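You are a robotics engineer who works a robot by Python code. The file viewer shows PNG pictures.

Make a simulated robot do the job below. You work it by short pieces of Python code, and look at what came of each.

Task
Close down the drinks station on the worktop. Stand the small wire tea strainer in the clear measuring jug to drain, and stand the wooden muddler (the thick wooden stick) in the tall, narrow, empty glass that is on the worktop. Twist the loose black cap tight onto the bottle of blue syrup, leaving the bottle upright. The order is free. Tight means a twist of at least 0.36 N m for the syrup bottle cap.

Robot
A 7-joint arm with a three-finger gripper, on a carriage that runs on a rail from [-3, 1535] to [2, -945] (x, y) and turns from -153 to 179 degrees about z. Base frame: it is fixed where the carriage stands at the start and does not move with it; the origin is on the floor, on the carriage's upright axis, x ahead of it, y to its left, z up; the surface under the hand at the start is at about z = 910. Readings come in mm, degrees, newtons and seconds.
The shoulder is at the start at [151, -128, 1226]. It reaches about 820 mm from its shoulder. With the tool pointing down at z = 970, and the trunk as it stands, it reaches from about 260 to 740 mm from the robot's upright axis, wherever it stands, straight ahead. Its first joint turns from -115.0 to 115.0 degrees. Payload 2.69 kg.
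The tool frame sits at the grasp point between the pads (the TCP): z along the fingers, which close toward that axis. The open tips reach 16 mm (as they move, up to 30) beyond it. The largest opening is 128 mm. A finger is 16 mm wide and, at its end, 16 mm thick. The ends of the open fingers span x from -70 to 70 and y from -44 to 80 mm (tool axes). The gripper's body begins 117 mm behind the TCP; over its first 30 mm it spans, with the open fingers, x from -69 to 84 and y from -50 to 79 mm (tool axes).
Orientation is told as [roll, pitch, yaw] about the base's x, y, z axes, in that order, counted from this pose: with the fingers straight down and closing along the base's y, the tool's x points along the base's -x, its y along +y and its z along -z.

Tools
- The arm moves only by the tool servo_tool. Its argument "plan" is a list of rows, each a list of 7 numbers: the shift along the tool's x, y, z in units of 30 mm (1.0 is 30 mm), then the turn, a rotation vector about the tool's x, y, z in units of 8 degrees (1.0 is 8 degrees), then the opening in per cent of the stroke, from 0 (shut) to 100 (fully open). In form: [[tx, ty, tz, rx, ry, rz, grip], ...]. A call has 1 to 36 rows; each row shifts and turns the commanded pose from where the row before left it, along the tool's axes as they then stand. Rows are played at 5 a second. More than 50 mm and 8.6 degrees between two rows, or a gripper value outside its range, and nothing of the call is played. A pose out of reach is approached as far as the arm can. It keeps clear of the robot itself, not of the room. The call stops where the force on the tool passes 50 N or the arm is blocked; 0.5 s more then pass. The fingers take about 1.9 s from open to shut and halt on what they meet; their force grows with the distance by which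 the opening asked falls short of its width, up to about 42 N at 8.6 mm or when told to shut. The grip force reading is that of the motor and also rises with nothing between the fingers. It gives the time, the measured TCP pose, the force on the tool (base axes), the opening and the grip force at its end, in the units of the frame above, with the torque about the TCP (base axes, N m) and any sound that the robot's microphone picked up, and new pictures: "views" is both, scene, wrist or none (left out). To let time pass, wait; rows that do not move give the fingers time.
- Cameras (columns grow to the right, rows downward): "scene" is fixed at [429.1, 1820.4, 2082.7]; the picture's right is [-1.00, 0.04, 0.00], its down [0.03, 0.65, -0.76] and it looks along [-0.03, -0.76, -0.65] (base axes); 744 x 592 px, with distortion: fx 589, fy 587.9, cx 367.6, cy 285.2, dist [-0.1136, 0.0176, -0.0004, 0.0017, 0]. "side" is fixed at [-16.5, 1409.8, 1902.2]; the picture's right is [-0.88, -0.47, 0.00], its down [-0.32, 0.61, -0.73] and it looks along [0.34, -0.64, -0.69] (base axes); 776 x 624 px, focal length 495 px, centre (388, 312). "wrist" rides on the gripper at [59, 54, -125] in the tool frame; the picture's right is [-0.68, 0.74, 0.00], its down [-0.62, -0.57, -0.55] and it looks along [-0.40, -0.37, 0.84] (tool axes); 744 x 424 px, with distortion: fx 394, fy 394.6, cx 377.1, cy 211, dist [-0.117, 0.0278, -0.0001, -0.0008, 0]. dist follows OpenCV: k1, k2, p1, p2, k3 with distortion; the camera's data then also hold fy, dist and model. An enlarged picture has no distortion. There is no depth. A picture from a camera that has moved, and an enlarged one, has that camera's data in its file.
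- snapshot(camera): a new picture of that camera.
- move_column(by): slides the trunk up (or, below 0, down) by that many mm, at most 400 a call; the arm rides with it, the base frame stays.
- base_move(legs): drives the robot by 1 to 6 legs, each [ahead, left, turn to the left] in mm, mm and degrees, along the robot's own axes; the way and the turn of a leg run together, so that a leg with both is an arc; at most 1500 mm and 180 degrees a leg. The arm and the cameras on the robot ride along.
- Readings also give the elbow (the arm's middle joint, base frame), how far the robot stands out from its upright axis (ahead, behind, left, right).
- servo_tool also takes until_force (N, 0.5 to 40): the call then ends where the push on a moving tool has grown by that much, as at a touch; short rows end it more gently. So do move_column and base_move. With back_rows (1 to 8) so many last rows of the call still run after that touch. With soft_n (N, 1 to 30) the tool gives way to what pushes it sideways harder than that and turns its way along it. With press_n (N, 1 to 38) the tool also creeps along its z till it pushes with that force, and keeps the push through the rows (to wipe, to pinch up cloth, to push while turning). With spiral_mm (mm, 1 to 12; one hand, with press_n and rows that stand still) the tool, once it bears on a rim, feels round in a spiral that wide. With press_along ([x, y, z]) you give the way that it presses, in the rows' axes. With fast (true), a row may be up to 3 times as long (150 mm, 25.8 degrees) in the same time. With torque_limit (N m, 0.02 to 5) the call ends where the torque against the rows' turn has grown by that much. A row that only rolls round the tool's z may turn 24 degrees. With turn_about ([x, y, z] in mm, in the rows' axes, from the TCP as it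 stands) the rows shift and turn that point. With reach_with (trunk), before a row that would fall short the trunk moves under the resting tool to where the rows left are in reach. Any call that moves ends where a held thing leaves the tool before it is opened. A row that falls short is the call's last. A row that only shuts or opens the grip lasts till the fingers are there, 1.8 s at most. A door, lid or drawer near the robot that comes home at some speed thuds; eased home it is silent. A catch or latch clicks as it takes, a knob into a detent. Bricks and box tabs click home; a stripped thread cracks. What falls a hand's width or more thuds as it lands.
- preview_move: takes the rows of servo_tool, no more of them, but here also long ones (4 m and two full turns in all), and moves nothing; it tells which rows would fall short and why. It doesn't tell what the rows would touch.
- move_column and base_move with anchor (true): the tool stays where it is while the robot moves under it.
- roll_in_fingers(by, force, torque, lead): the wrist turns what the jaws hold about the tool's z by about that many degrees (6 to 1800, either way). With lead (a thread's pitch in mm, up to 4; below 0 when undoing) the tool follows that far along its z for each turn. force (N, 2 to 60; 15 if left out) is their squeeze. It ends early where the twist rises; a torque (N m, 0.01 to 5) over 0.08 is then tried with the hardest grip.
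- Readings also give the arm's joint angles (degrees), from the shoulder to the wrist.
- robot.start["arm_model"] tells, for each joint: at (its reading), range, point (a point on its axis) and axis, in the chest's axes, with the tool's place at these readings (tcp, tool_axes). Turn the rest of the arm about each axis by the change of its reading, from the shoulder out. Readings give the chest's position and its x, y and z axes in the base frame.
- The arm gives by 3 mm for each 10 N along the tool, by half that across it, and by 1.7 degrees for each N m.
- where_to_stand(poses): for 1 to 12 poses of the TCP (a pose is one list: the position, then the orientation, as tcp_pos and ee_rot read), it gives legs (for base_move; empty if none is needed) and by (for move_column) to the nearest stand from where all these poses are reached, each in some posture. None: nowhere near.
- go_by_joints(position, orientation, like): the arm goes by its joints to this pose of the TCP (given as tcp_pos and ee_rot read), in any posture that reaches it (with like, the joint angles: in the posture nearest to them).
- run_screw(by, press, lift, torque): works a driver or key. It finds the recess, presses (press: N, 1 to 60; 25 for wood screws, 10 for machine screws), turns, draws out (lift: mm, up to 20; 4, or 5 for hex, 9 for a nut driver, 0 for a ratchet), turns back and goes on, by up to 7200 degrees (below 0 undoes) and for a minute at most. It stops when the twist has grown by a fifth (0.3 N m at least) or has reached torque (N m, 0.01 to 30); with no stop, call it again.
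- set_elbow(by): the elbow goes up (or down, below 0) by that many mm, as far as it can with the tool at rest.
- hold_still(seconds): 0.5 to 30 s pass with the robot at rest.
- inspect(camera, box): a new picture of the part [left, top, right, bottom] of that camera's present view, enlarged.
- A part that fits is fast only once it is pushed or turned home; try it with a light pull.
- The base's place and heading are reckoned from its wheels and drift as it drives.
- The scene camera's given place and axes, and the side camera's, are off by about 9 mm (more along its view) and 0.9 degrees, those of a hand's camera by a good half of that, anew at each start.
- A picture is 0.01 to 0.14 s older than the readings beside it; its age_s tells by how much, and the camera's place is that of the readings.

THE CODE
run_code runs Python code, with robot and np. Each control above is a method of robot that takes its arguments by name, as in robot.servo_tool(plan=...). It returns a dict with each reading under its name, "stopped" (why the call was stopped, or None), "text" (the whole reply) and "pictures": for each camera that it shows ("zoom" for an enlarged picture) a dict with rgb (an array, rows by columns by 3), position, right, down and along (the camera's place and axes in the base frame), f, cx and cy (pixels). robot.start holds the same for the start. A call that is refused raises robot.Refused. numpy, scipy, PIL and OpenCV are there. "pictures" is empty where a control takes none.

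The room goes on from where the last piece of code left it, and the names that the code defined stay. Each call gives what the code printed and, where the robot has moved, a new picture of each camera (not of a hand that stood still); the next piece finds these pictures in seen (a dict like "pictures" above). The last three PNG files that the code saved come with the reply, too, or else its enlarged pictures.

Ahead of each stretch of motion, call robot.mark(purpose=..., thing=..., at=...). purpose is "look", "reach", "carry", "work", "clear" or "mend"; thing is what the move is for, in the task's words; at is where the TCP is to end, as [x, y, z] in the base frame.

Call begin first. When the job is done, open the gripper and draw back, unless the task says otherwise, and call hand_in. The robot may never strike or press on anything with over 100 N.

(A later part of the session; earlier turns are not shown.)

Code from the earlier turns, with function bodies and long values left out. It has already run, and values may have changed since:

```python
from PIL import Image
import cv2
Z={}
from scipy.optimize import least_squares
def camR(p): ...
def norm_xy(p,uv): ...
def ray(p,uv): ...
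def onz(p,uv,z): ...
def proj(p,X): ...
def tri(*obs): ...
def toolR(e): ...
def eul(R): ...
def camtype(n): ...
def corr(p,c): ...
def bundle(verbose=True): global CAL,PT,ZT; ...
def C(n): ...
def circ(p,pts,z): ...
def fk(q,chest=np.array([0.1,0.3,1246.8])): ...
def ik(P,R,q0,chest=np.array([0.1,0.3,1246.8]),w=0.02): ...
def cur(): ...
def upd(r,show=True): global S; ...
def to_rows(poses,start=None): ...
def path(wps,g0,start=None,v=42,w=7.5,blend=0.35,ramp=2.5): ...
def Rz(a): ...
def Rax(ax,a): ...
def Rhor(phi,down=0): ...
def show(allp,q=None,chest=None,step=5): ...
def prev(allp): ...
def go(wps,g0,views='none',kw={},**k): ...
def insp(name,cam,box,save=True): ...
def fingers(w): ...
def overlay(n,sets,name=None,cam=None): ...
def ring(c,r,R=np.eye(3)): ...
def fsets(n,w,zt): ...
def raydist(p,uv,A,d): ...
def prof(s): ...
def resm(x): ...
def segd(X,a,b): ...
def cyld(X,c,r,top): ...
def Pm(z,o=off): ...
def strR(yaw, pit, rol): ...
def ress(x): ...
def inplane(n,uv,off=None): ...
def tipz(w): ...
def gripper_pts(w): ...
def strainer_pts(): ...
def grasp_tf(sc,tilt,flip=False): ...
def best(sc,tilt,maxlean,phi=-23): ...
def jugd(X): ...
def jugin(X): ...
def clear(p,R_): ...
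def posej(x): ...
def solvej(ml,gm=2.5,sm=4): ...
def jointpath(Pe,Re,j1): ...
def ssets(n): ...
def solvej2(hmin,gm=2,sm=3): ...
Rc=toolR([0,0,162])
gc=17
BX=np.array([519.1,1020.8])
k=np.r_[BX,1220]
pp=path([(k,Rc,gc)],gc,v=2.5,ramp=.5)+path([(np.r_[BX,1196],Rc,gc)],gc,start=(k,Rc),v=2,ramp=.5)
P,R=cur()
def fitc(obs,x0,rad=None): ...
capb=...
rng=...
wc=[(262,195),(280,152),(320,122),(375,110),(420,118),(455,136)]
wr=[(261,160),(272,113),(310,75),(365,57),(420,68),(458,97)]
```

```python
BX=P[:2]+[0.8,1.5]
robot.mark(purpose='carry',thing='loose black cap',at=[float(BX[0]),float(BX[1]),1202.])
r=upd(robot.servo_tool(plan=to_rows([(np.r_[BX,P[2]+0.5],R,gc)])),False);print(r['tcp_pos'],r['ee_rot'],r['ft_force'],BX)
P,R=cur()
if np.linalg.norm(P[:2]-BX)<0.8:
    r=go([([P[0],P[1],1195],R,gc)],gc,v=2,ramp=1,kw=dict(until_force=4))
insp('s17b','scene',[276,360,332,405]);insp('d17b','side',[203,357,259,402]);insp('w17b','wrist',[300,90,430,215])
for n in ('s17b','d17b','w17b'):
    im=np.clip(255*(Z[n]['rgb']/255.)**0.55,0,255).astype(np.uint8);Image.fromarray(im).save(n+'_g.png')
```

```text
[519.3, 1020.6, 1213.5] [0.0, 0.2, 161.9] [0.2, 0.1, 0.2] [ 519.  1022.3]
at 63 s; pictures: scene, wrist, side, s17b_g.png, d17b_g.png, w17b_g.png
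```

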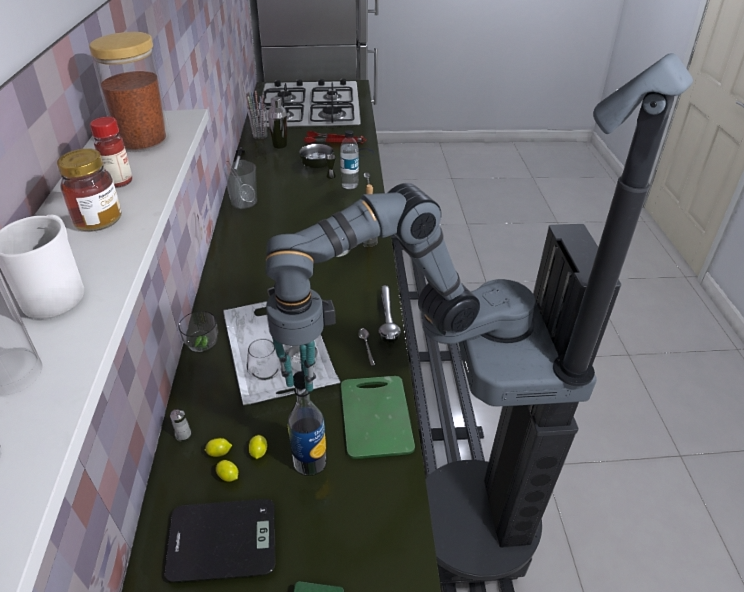

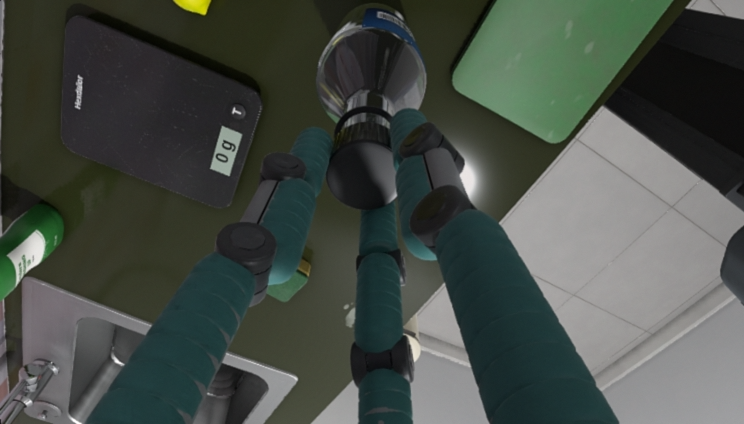

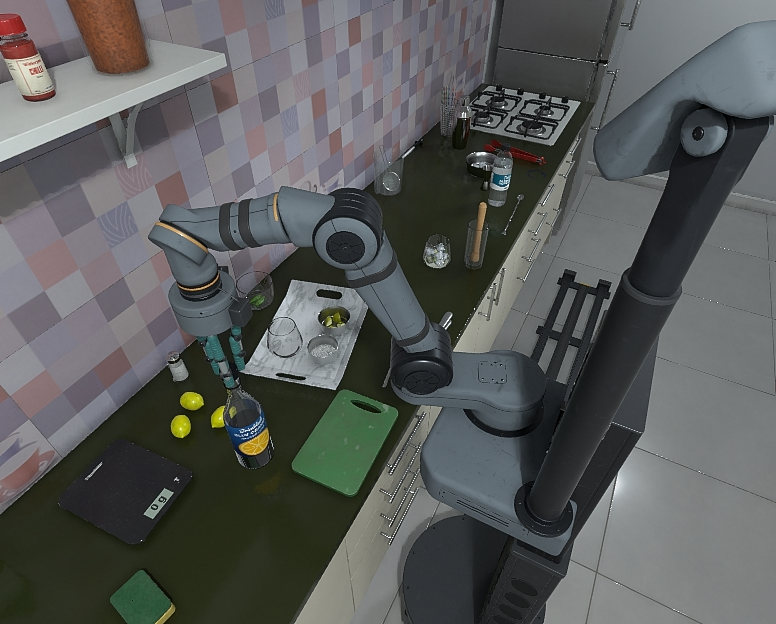

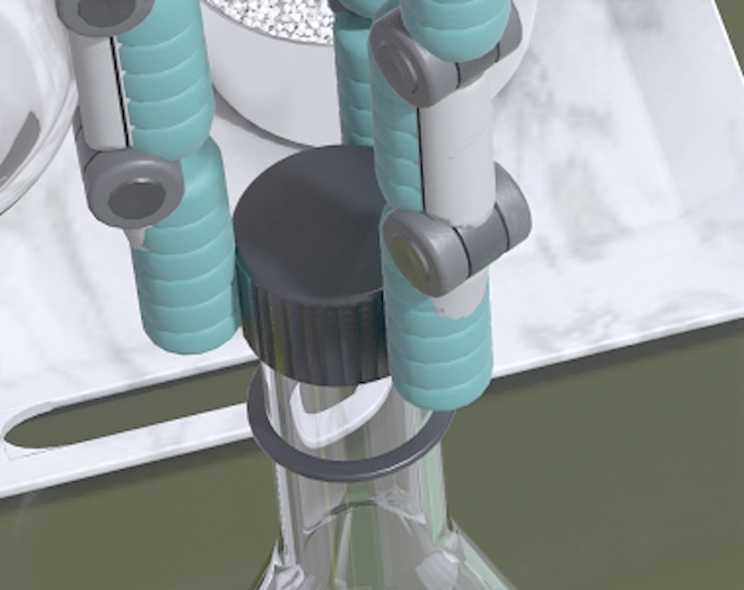

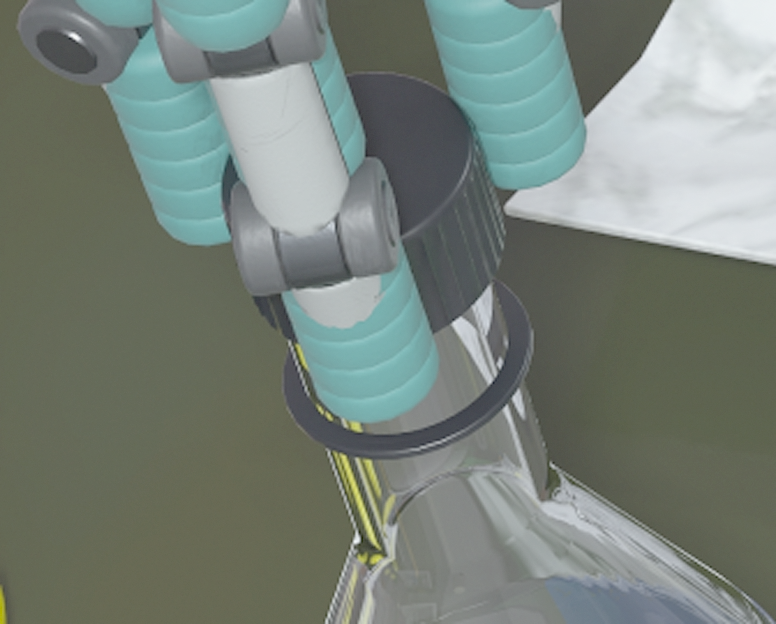

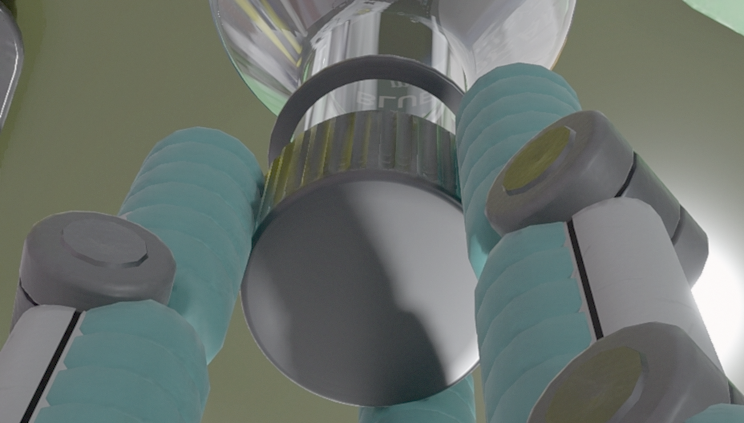

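```python
def track(n0,n1,box):
    a=cv2.cvtColor(Z[n0]['rgb'],cv2.COLOR_RGB2GRAY);b=cv2.cvtColor(Z[n1]['rgb'],cv2.COLOR_RGB2GRAY)
    l,t,r_,bt=box;m=cv2.matchTemplate(b,a[t:bt,l:r_],cv2.TM_CCOEFF_NORMED);_,mx,_,(x,y)=cv2.minMaxLoc(m)
    sx=(m[y,x-1]-m[y,x+1])/(2*(m[y,x-1]-2*m[y,x]+m[y,x+1]));sy=(m[y-1,x]-m[y+1,x])/(2*(m[y-1,x]-2*m[y,x]+m[y+1,x]))
    return np.array([x+sx-l,y+sy-t])
c0=np.array([518.65,1019.2,1183.65])
def handshift(ns,nd):
    ds=track('s16b',ns,(395,190,510,300));dd=track('d16b',nd,(245,170,400,300))
    k=tri((C('s16b'),(465,235)),(C('d16b'),(322,235)))[0]
    return tri((C(ns),proj(C('s16b'),k)+ds),(C(nd),proj(C('d16b'),k)+dd))[0]-k
sh=handshift('s17b','d17b');print(sh,c0+sh)
err=np.array([519.55,1020.6])-(c0+sh)[:2];print(err)
if np.linalg.norm(err)<1.2:
    P,R=cur();robot.mark(purpose='carry',thing='loose black cap',at=[float(BX[0]),float(BX[1]),1202.])
    k=P+np.r_[err,0];pp=[(k,R,gc)]+path([(k-[0,0,20],R,gc)],gc,start=(k,R),v=2,ramp=1.5)
    r=upd(robot.servo_tool(plan=to_rows(pp),until_force=5))
    insp('s18b','scene',[276,360,332,405]);insp('d18b','side',[203,357,259,402]);insp('w18b','wrist',[300,90,430,215])
    print(c0+handshift('s18b','d18b'))
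```

```text
[0.62 0.78 0.13] [ 519.27 1019.98 1183.78]
[0.28 0.62]
t: 65.9
tcp_pos: [519.0, 1021.3, 1202.2]
ee_rot: [0.0, 0.3, 161.9]
ft_force: [-0.5, -0.2, -0.1]
ft_torque: [0.04, -0.01, 0.01]
gripper_width: 31.5
grasp_force: 39.8
joint angles: [-21.3, -4.0, 16.7, 89.2, -25.9, 88.1, -161.5]
elbow: [309.1, 917.8, 1510.1]
joints allow a turn about the tool's z of: [360.0, -10.0]
trunk travel left (down, up): [-863.0, 127.0]
robot x, y, heading: [-2.1, 805.4, 0.5]
stands out: [586.0, 219.0, 939.0, 1964.0]
chest position: [-1.7, 806.8, 1245.2]
chest axes: [[0.9999, 0.0146, 0.0002], [-0.0146, 0.9999, 0.0001], [-0.0002, -0.0001, 1.0]]
stopped in row 10: the force on the tool changed by as much as was asked; the commanded pose now lies on the row's line, as far along as the tool got
[ 519.68 1020.65 1170.13]
at 66 s; pictures: scene, wrist, side, s18b.png, d18b.png, w18b.png
```

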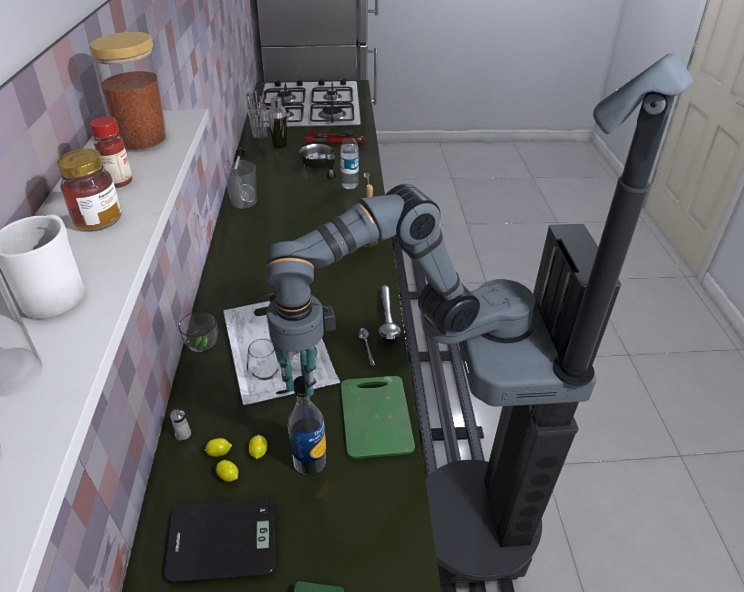

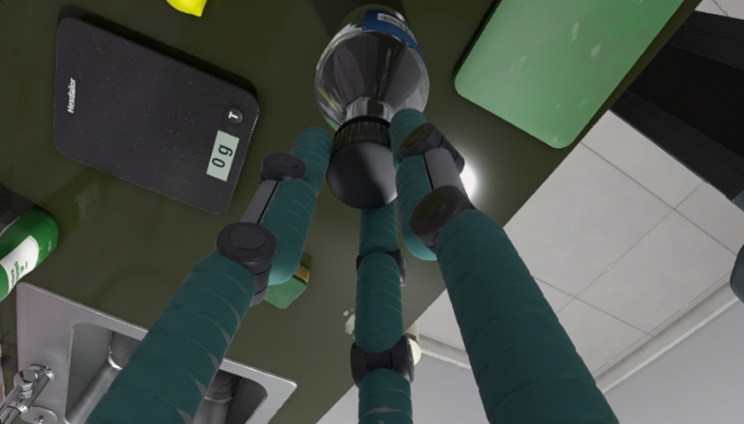

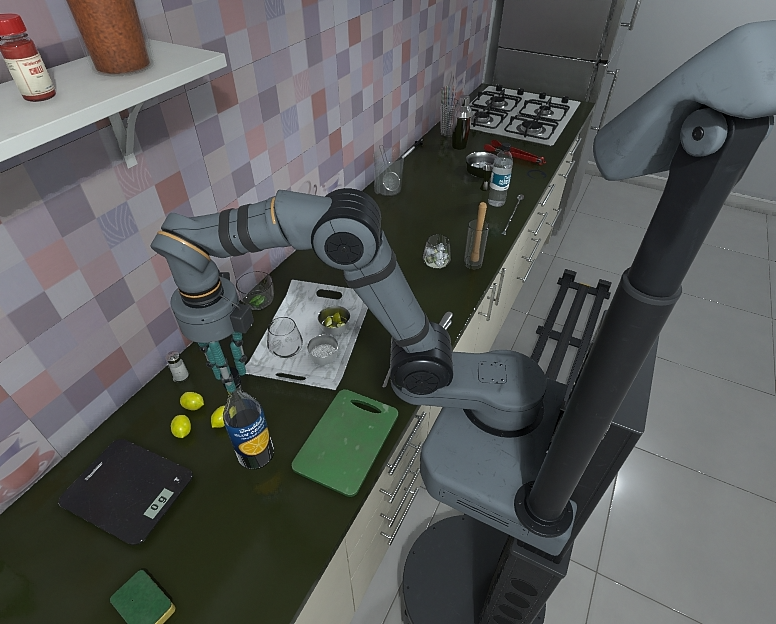

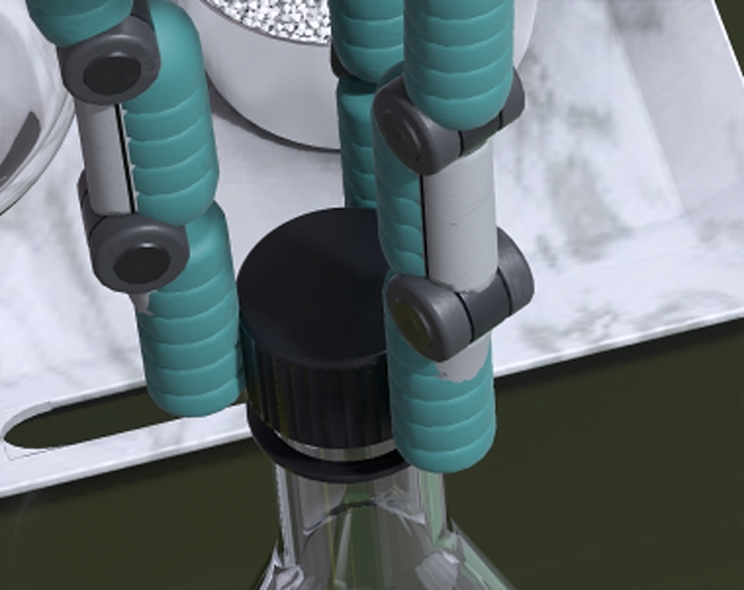

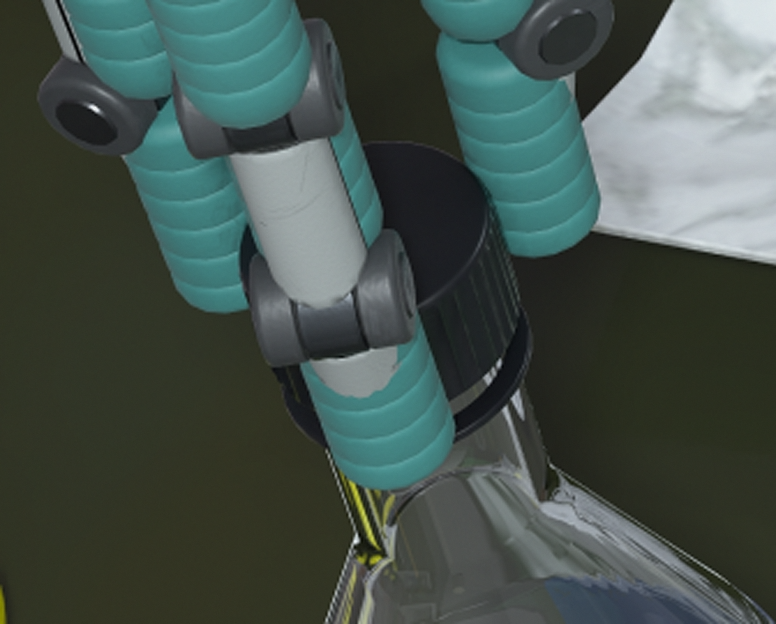

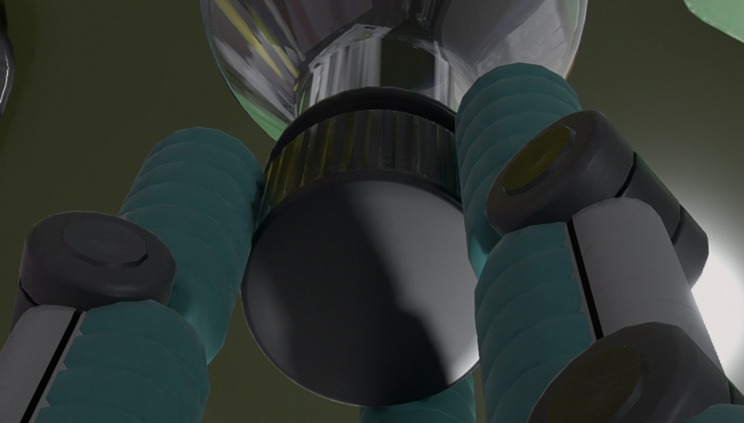

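```python
insp('s18','scene',[248,362,372,482],False)
robot.mark(purpose='work',thing='loose black cap',at=[519.,1021.3,1198.])
degs=[0,0,6,12]+[16]*13+[12,10]+[8]*10
print(sum(degs),len(degs))
r=upd(robot.servo_tool(plan=[[0,0,0,0,0,d/8,gc] for d in degs],press_n=18,torque_limit=0.25))
insp('s19b','scene',[276,360,332,405]);insp('d19b','side',[203,357,259,402]);insp('s19','scene',[248,362,372,482]);
```

```text
328 29
t: 71.6
tcp_pos: [519.4, 1021.5, 1198.2]
ee_rot: [-0.3, -0.1, -114.3]
ft_force: [-1.3, -2.0, 3.0]
ft_torque: [-0.03, 0.16, -0.02]
gripper_width: 31.5
grasp_force: 39.6
joint angles: [-52.9, 40.4, 22.8, 80.2, -27.2, 92.1, 100.2]
elbow: [291.6, 967.0, 1498.6]
joints allow a turn about the tool's z of: [80.0, -290.0]
trunk travel left (down, up): [-864.0, 126.0]
robot x, y, heading: [-2.1, 805.4, 0.5]
stands out: [623.0, 219.0, 939.0, 1964.0]
chest position: [-1.5, 806.7, 1245.0]
chest axes: [[0.9999, 0.0145, 0.0], [-0.0145, 0.9999, 0.0003], [0.0, -0.0003, 1.0]]
stopped in row 24: the torque grew by the amount asked; the commanded pose is now the measured one
at 72 s; pictures: scene, wrist, side, s19b.png, d19b.png, s19.png
```

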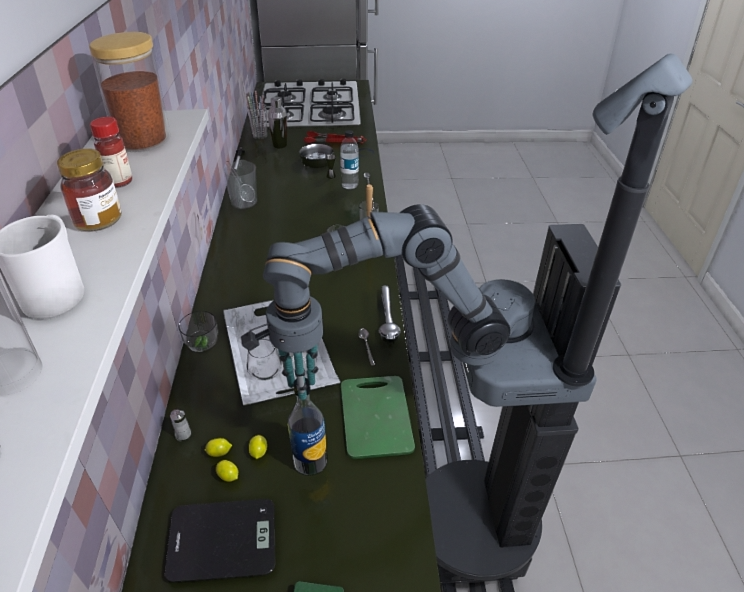

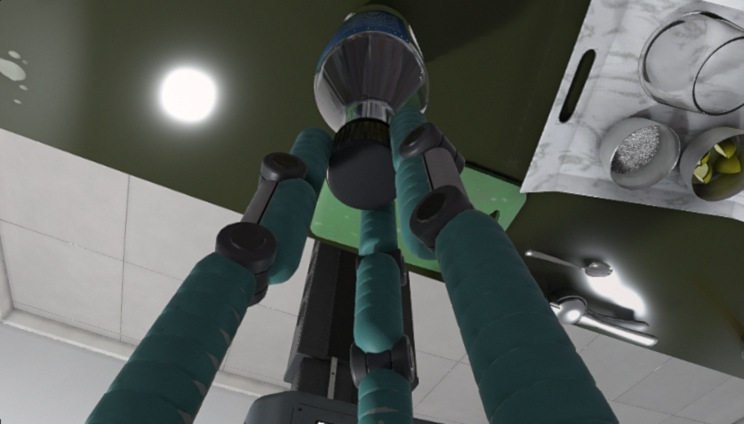

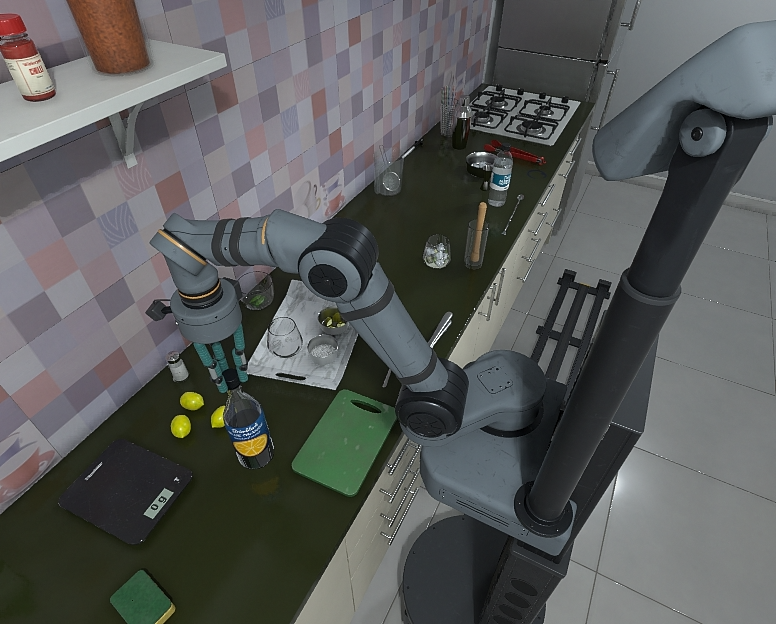

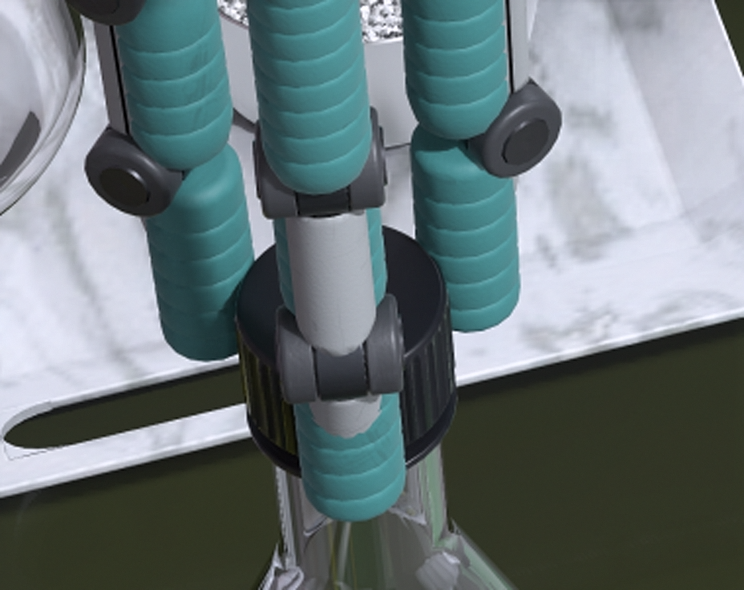

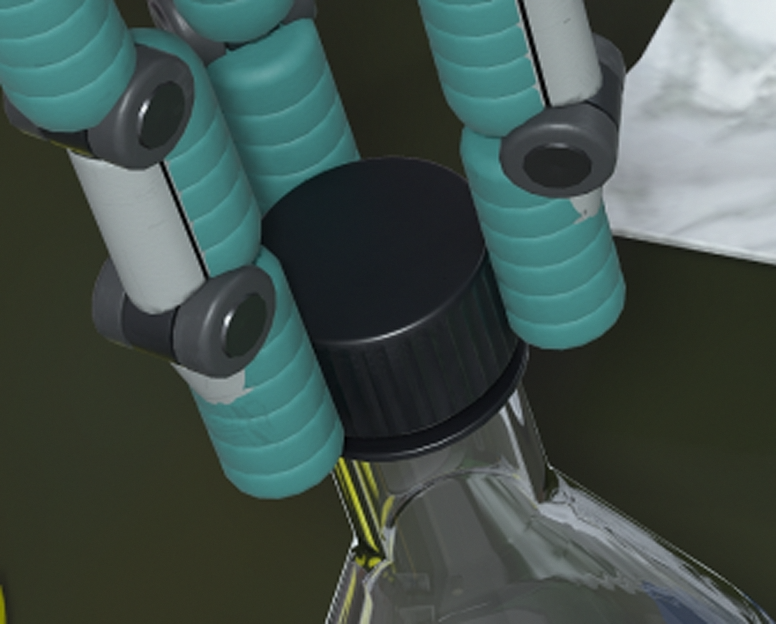

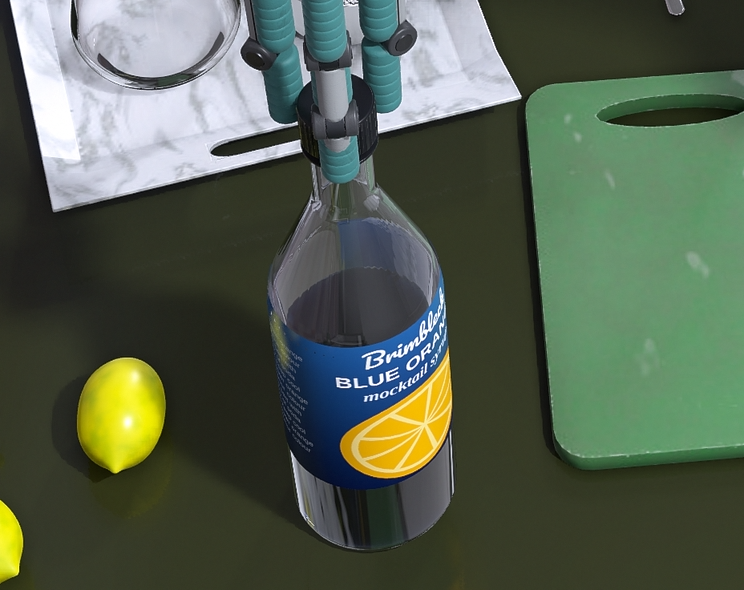

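```python
def unwrap(n):
    A=np.radians(np.arange(30,175,.25));zz=np.arange(975,1065,.5);AA,ZZ=np.meshgrid(A,zz)
    X=np.c_[520.2+39*np.cos(AA.ravel()),1020.5+39*np.sin(AA.ravel()),ZZ.ravel()]
    uv=proj(C(n),X).astype(np.float32)
    return cv2.remap(Z[n]['rgb'],uv[:,0].reshape(AA.shape),uv[:,1].reshape(AA.shape),cv2.INTER_LINEAR)
def botrot(n):
    a=unwrap('s18');b=unwrap(n);m=cv2.matchTemplate(b,a[6:-6,240:440],cv2.TM_CCOEFF_NORMED);_,mx,_,(x,y)=cv2.minMaxLoc(m);return (x-240)*.25,round(mx,2)
print('bottle turned',botrot('s19'))
robot.mark(purpose='work',thing='loose black cap',at=[519.,1021.3,1198.])
degs=[0]*5+[1.5,2,2,2,1.5]+[0,0]
r=upd(robot.servo_tool(plan=[[0,0,0,0,0,d/8,0] for d in degs],press_n=37,torque_limit=0.6))
insp('s20b','scene',[276,360,332,405]);insp('d20b','side',[203,357,259,402]);insp('s20','scene',[248,362,372,482]);print('bottle turned',botrot('s20'))
```

```text
bottle turned (-22.5, 0.99)
t: 76.0
tcp_pos: [517.9, 1021.0, 1198.1]
ee_rot: [0.0, 0.6, -122.3]
ft_force: [-1.4, -0.7, 37.2]
mean force: [-1.46, -1.04, 36.46]
ft_torque: [0.09, 0.24, 0.39]
gripper_width: 31.5
grasp_force: 39.6
joint angles: [-53.9, 41.9, 23.2, 80.3, -26.6, 91.1, 108.1]
elbow: [290.7, 967.2, 1497.7]
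joints allow a turn about the tool's z of: [70.0, -300.0]
trunk travel left (down, up): [-864.0, 126.0]
robot x, y, heading: [-2.1, 805.4, 0.5]
stands out: [622.0, 219.0, 939.0, 1964.0]
chest position: [-3.9, 806.5, 1246.7]
chest axes: [[0.9999, 0.0146, 0.0032], [-0.0146, 0.9999, 0.0013], [-0.0032, -0.0014, 1.0]]
bottle turned (-24.25, 0.97)
at 76 s; pictures: scene, wrist, side, s20b.png, d20b.png, s20.png
```

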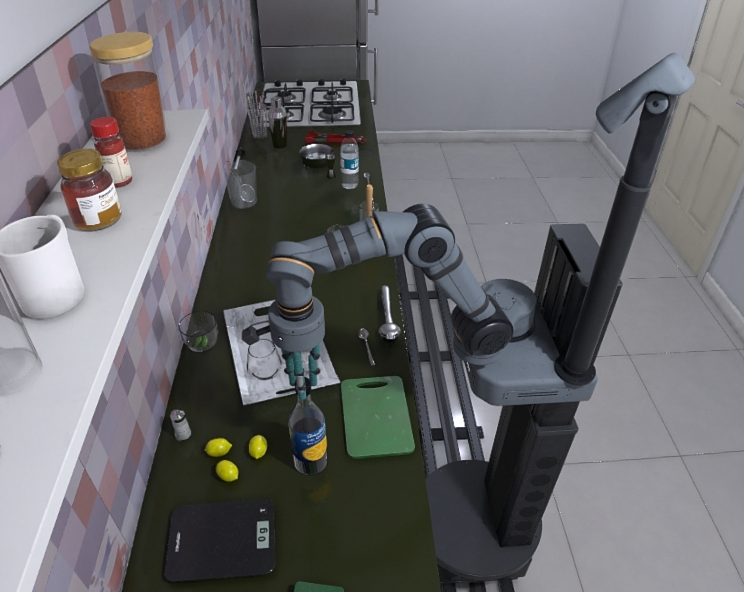

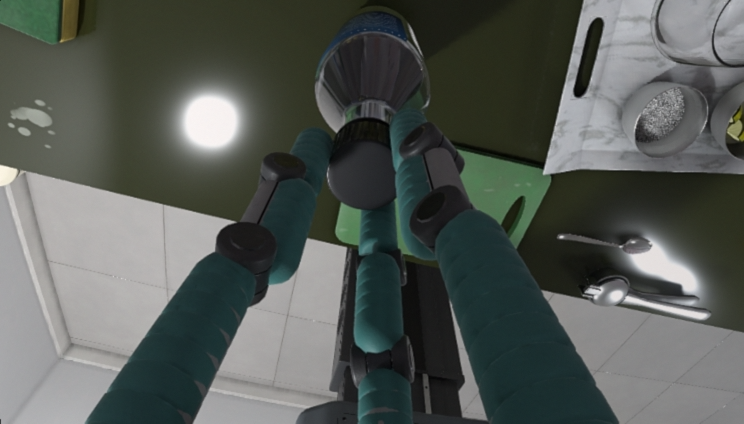

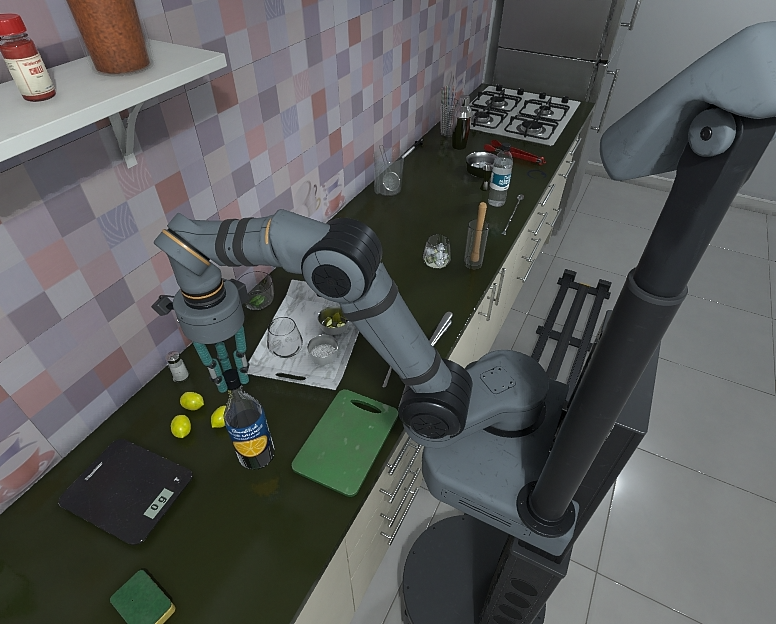

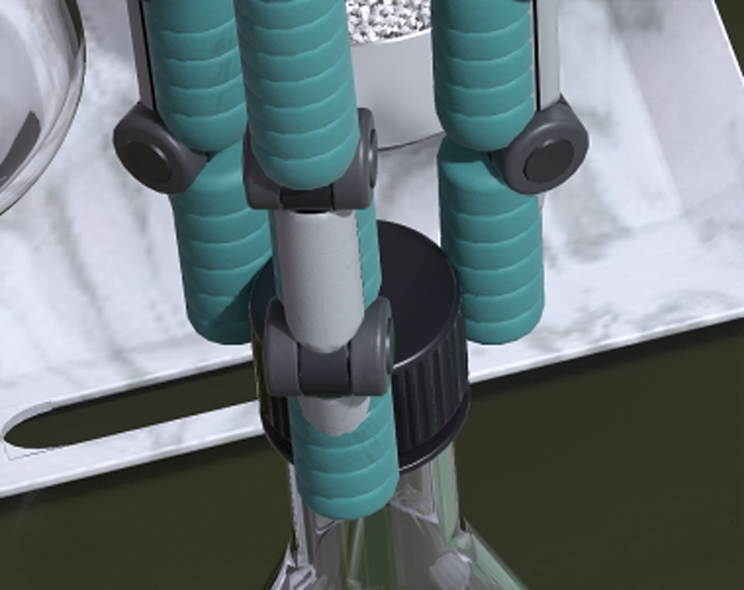

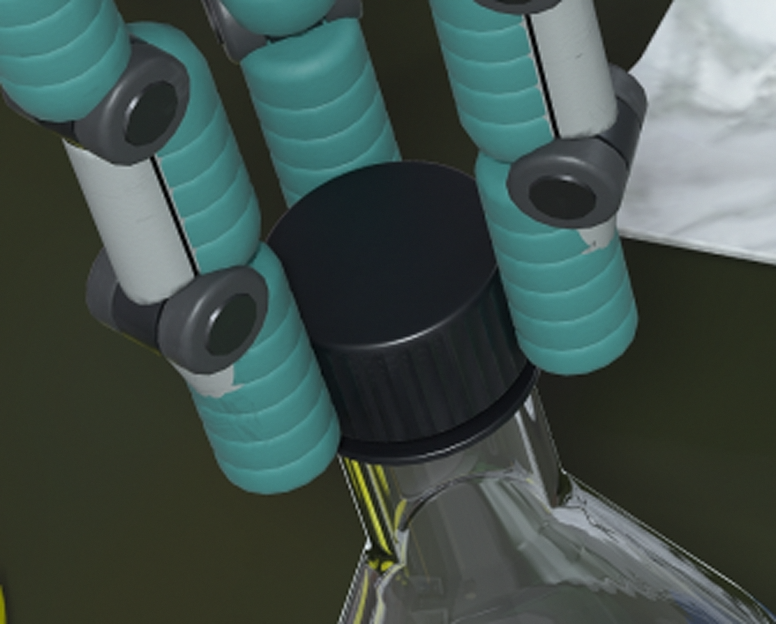

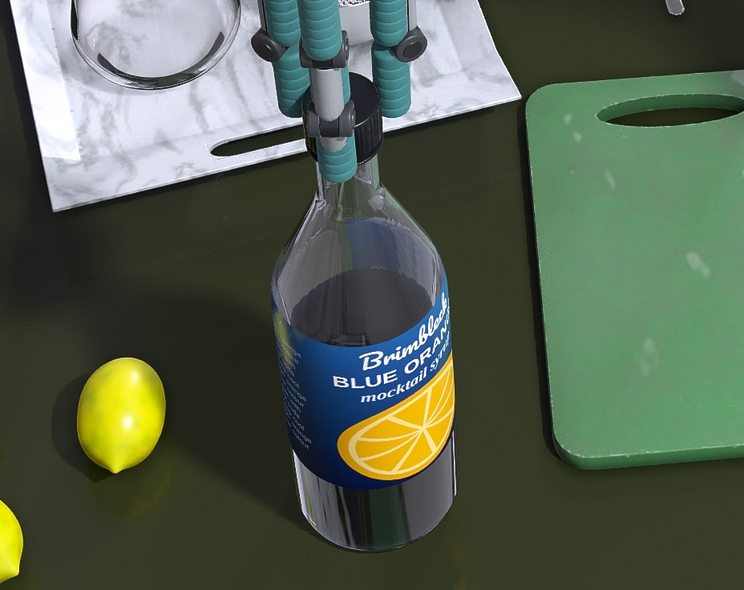

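```python
P,R=cur();d=R.T@np.array([1.7,0,0])/30
robot.mark(purpose='work',thing='loose black cap',at=[519.,1021.3,1198.])
plan=[[float(d[0]/2),float(d[1]/2),0,0,0,0.5/8,0],[float(d[0]/2),float(d[1]/2),0,0,0,1/8,0]]+[[0,0,0,0,0,x/8,0] for x in (2,2,1.5,0)]
r=upd(robot.servo_tool(plan=plan,press_n=38))
insp('s21b','scene',[276,360,332,405]);insp('d21b','side',[203,357,259,402]);insp('s21','scene',[248,362,372,482]);print('bottle turned',botrot('s21'))
```

```text
t: 77.5
tcp_pos: [518.3, 1023.9, 1198.9]
ee_rot: [-0.1, 0.8, -129.4]
ft_force: [-2.3, 0.9, 38.3]
ft_torque: [0.07, 0.24, 0.42]
gripper_width: 31.5
grasp_force: 39.8
joint angles: [-54.6, 42.6, 23.8, 79.4, -26.7, 91.4, 115.1]
elbow: [294.3, 967.6, 1496.2]
joints allow a turn about the tool's z of: [60.0, -310.0]
trunk travel left (down, up): [-864.0, 126.0]
robot x, y, heading: [-2.1, 805.4, 0.5]
stands out: [624.0, 218.0, 939.0, 1964.0]
chest position: [-4.4, 806.9, 1246.7]
chest axes: [[0.9999, 0.0147, 0.0036], [-0.0147, 0.9999, 0.001], [-0.0036, -0.0011, 1.0]]
bottle turned (-33.25, 0.98)
at 78 s; pictures: scene, wrist, side, s21b.png, d21b.png, s21.png
```

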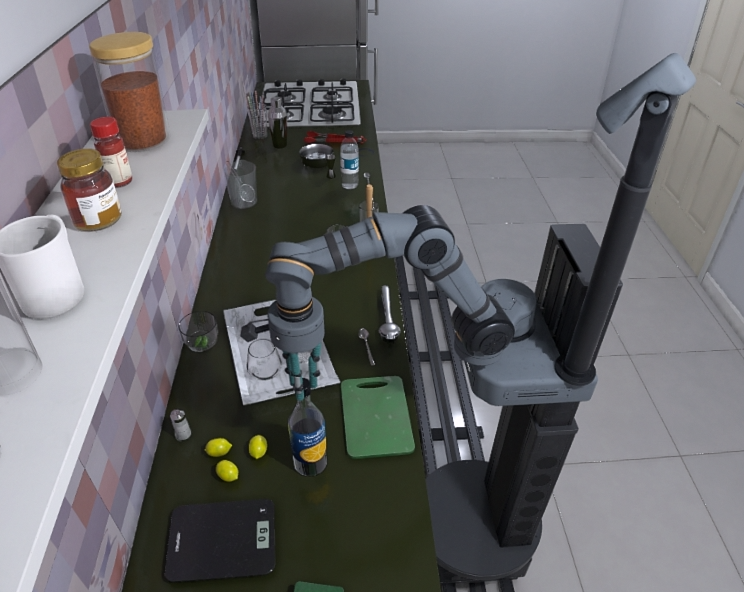

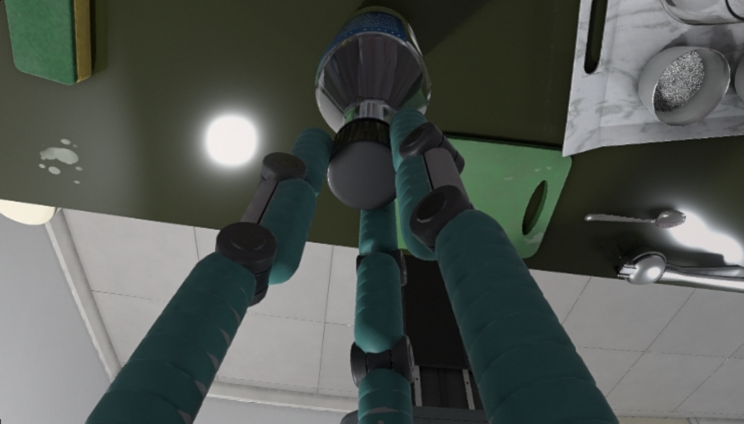

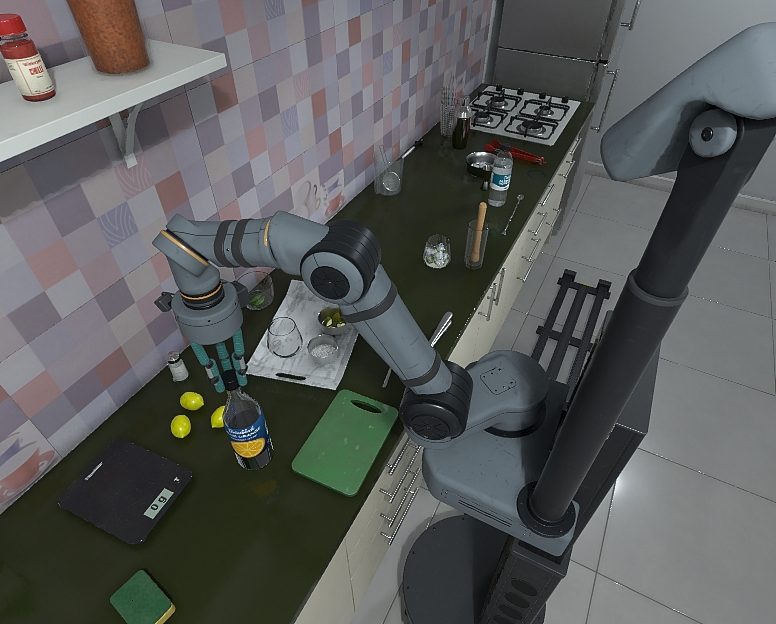

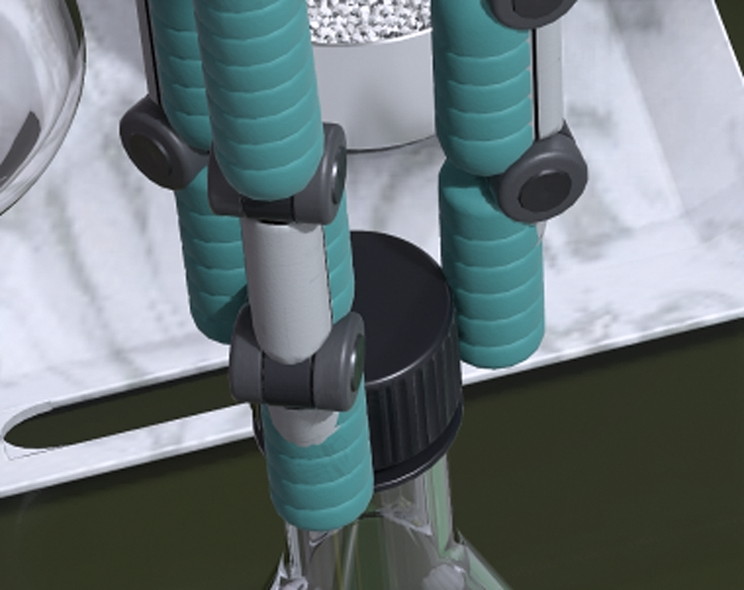

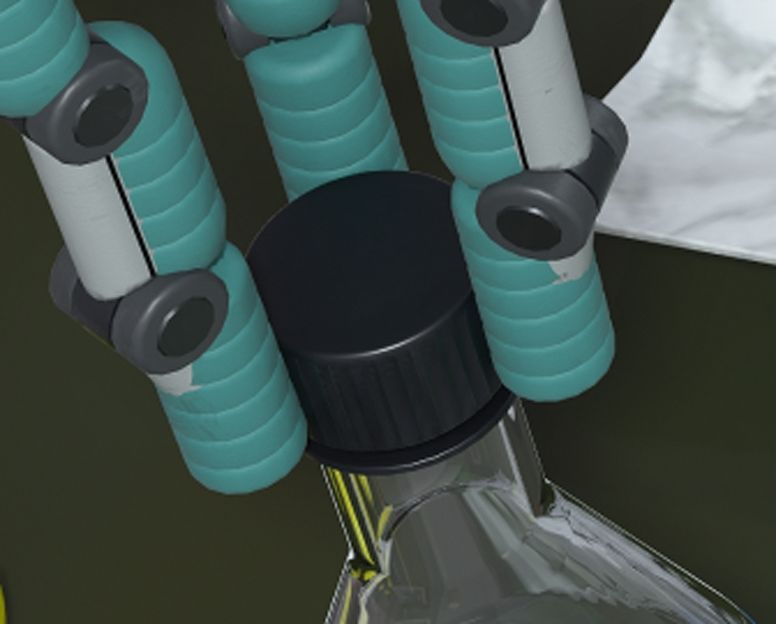

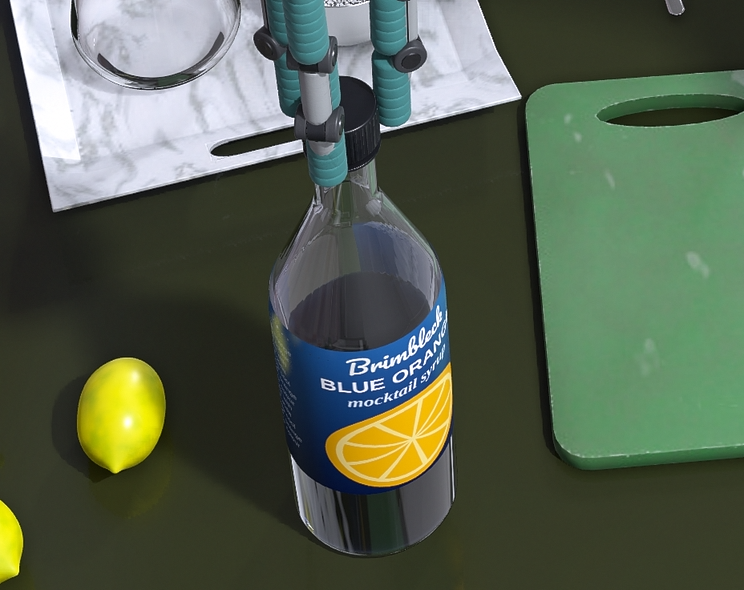

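```python
robot.mark(purpose='work',thing='loose black cap',at=[519.,1023.,1198.])
plan=[[0,0,1.2/30,0,0,0,0],[0,0,1.2/30,0,0,0,0]]+[[0,0,0,0,0,x/8,0] for x in (1,2,2,1,0)]
r=upd(robot.servo_tool(plan=plan))
insp('s22b','scene',[276,360,332,405]);insp('d22b','side',[203,357,259,402]);insp('s22','scene',[248,362,372,482]);print('bottle turned',botrot('s22'))
```

```text
t: 79.0
tcp_pos: [518.1, 1023.1, 1198.5]
ee_rot: [0.0, 1.0, -135.2]
ft_force: [-1.0, 2.8, 41.7]
ft_torque: [0.02, 0.35, 0.46]
gripper_width: 31.5
grasp_force: 39.1
joint angles: [-55.2, 43.5, 23.9, 79.1, -26.6, 91.2, 120.6]
elbow: [294.3, 967.6, 1496.2]
joints allow a turn about the tool's z of: [60.0, -310.0]
trunk travel left (down, up): [-864.0, 126.0]
robot x, y, heading: [-2.1, 805.4, 0.5]
stands out: [626.0, 219.0, 939.0, 1964.0]
chest position: [-4.4, 805.7, 1246.4]
chest axes: [[0.9999, 0.0146, 0.0037], [-0.0146, 0.9999, 0.0012], [-0.0037, -0.0012, 1.0]]
bottle turned (-38.5, 0.98)
at 79 s; pictures: scene, wrist, side, s22b.png, d22b.png, s22.png
```

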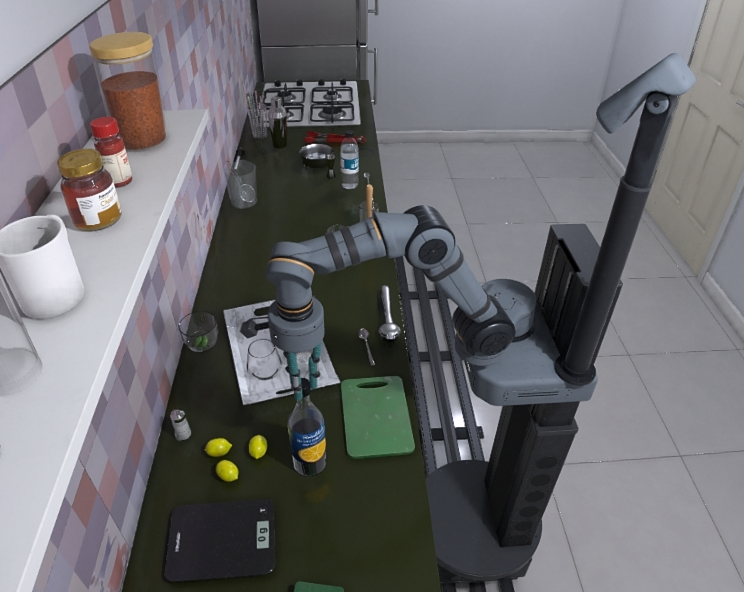

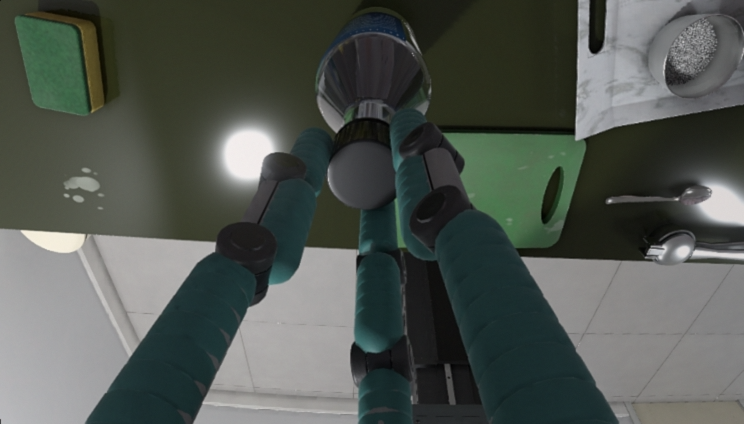

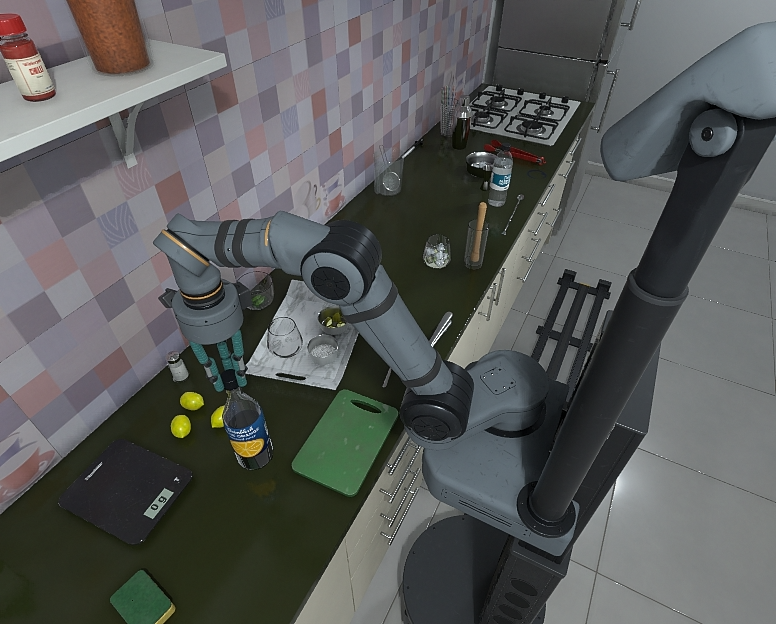

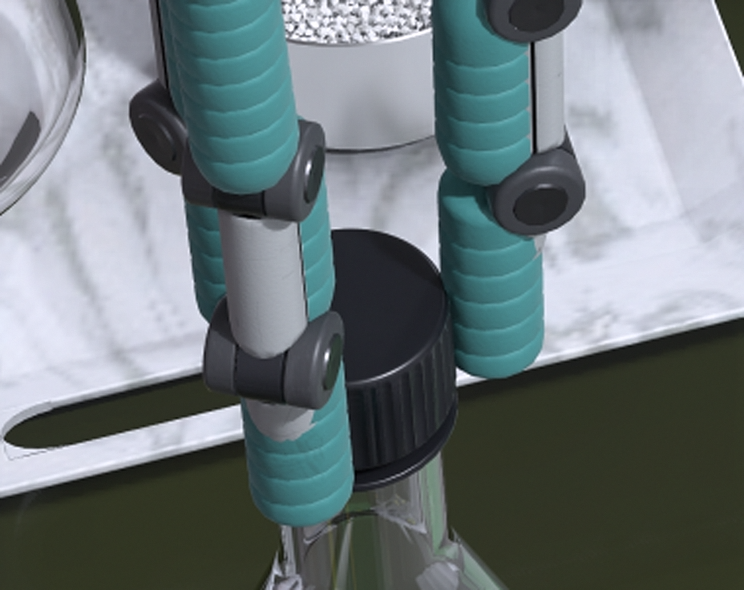

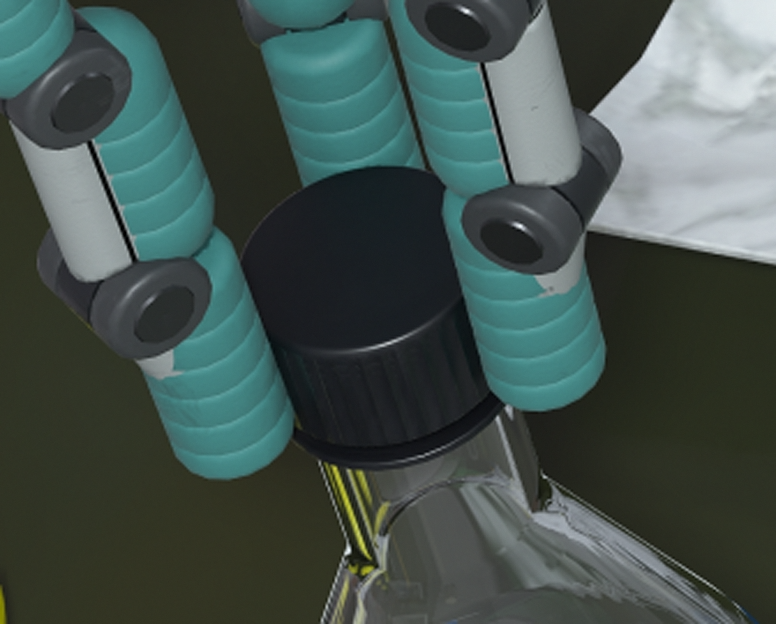

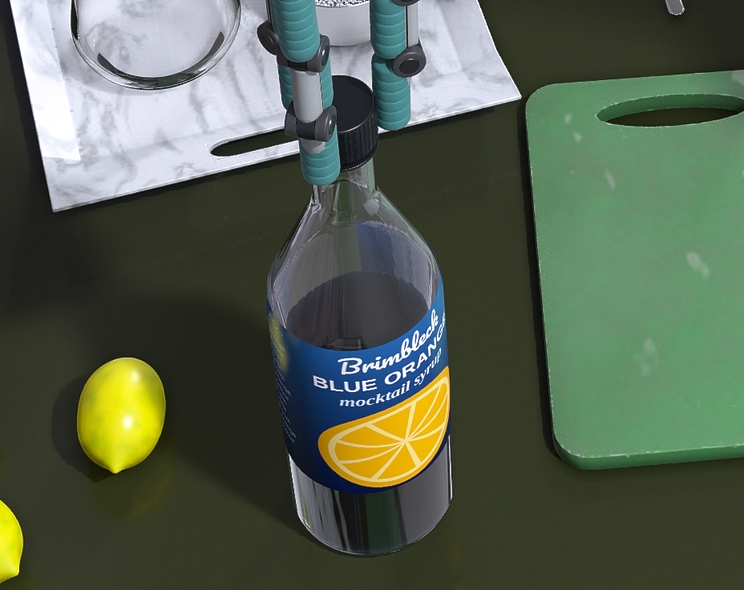

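```python
robot.mark(purpose='work',thing='loose black cap',at=[519.,1023.,1199.])
r=upd(robot.servo_tool(plan=[[0,0,0,0,0,x/8,0] for x in (-.3,-.3,-.2,0,0,0)],press_n=1))
insp('s23','scene',[248,362,372,482]);print('bottle turned',botrot('s23'))
```

```text
t: 80.4
tcp_pos: [520.8, 1023.0, 1197.7]
ee_rot: [-0.3, 0.4, -135.4]
ft_force: [-1.2, 1.2, 1.1]
mean force: [-0.84, 1.11, 1.0]
ft_torque: [0.3, -0.03, 0.01]
gripper_width: 31.5
grasp_force: 39.7
joint angles: [-54.8, 43.1, 23.7, 79.0, -26.9, 92.2, 120.3]
elbow: [292.6, 967.9, 1493.5]
joints allow a turn about the tool's z of: [60.0, -310.0]
trunk travel left (down, up): [-864.0, 126.0]
robot x, y, heading: [-2.1, 805.4, 0.5]
stands out: [630.0, 219.0, 939.0, 1964.0]
chest position: [-1.4, 807.0, 1246.8]
chest axes: [[0.9999, 0.0146, 0.0002], [-0.0146, 0.9999, -0.0001], [-0.0002, 0.0001, 1.0]]
bottle turned (-40.75, 0.96)
at 80 s; pictures: scene, wrist, side, s23.png
```

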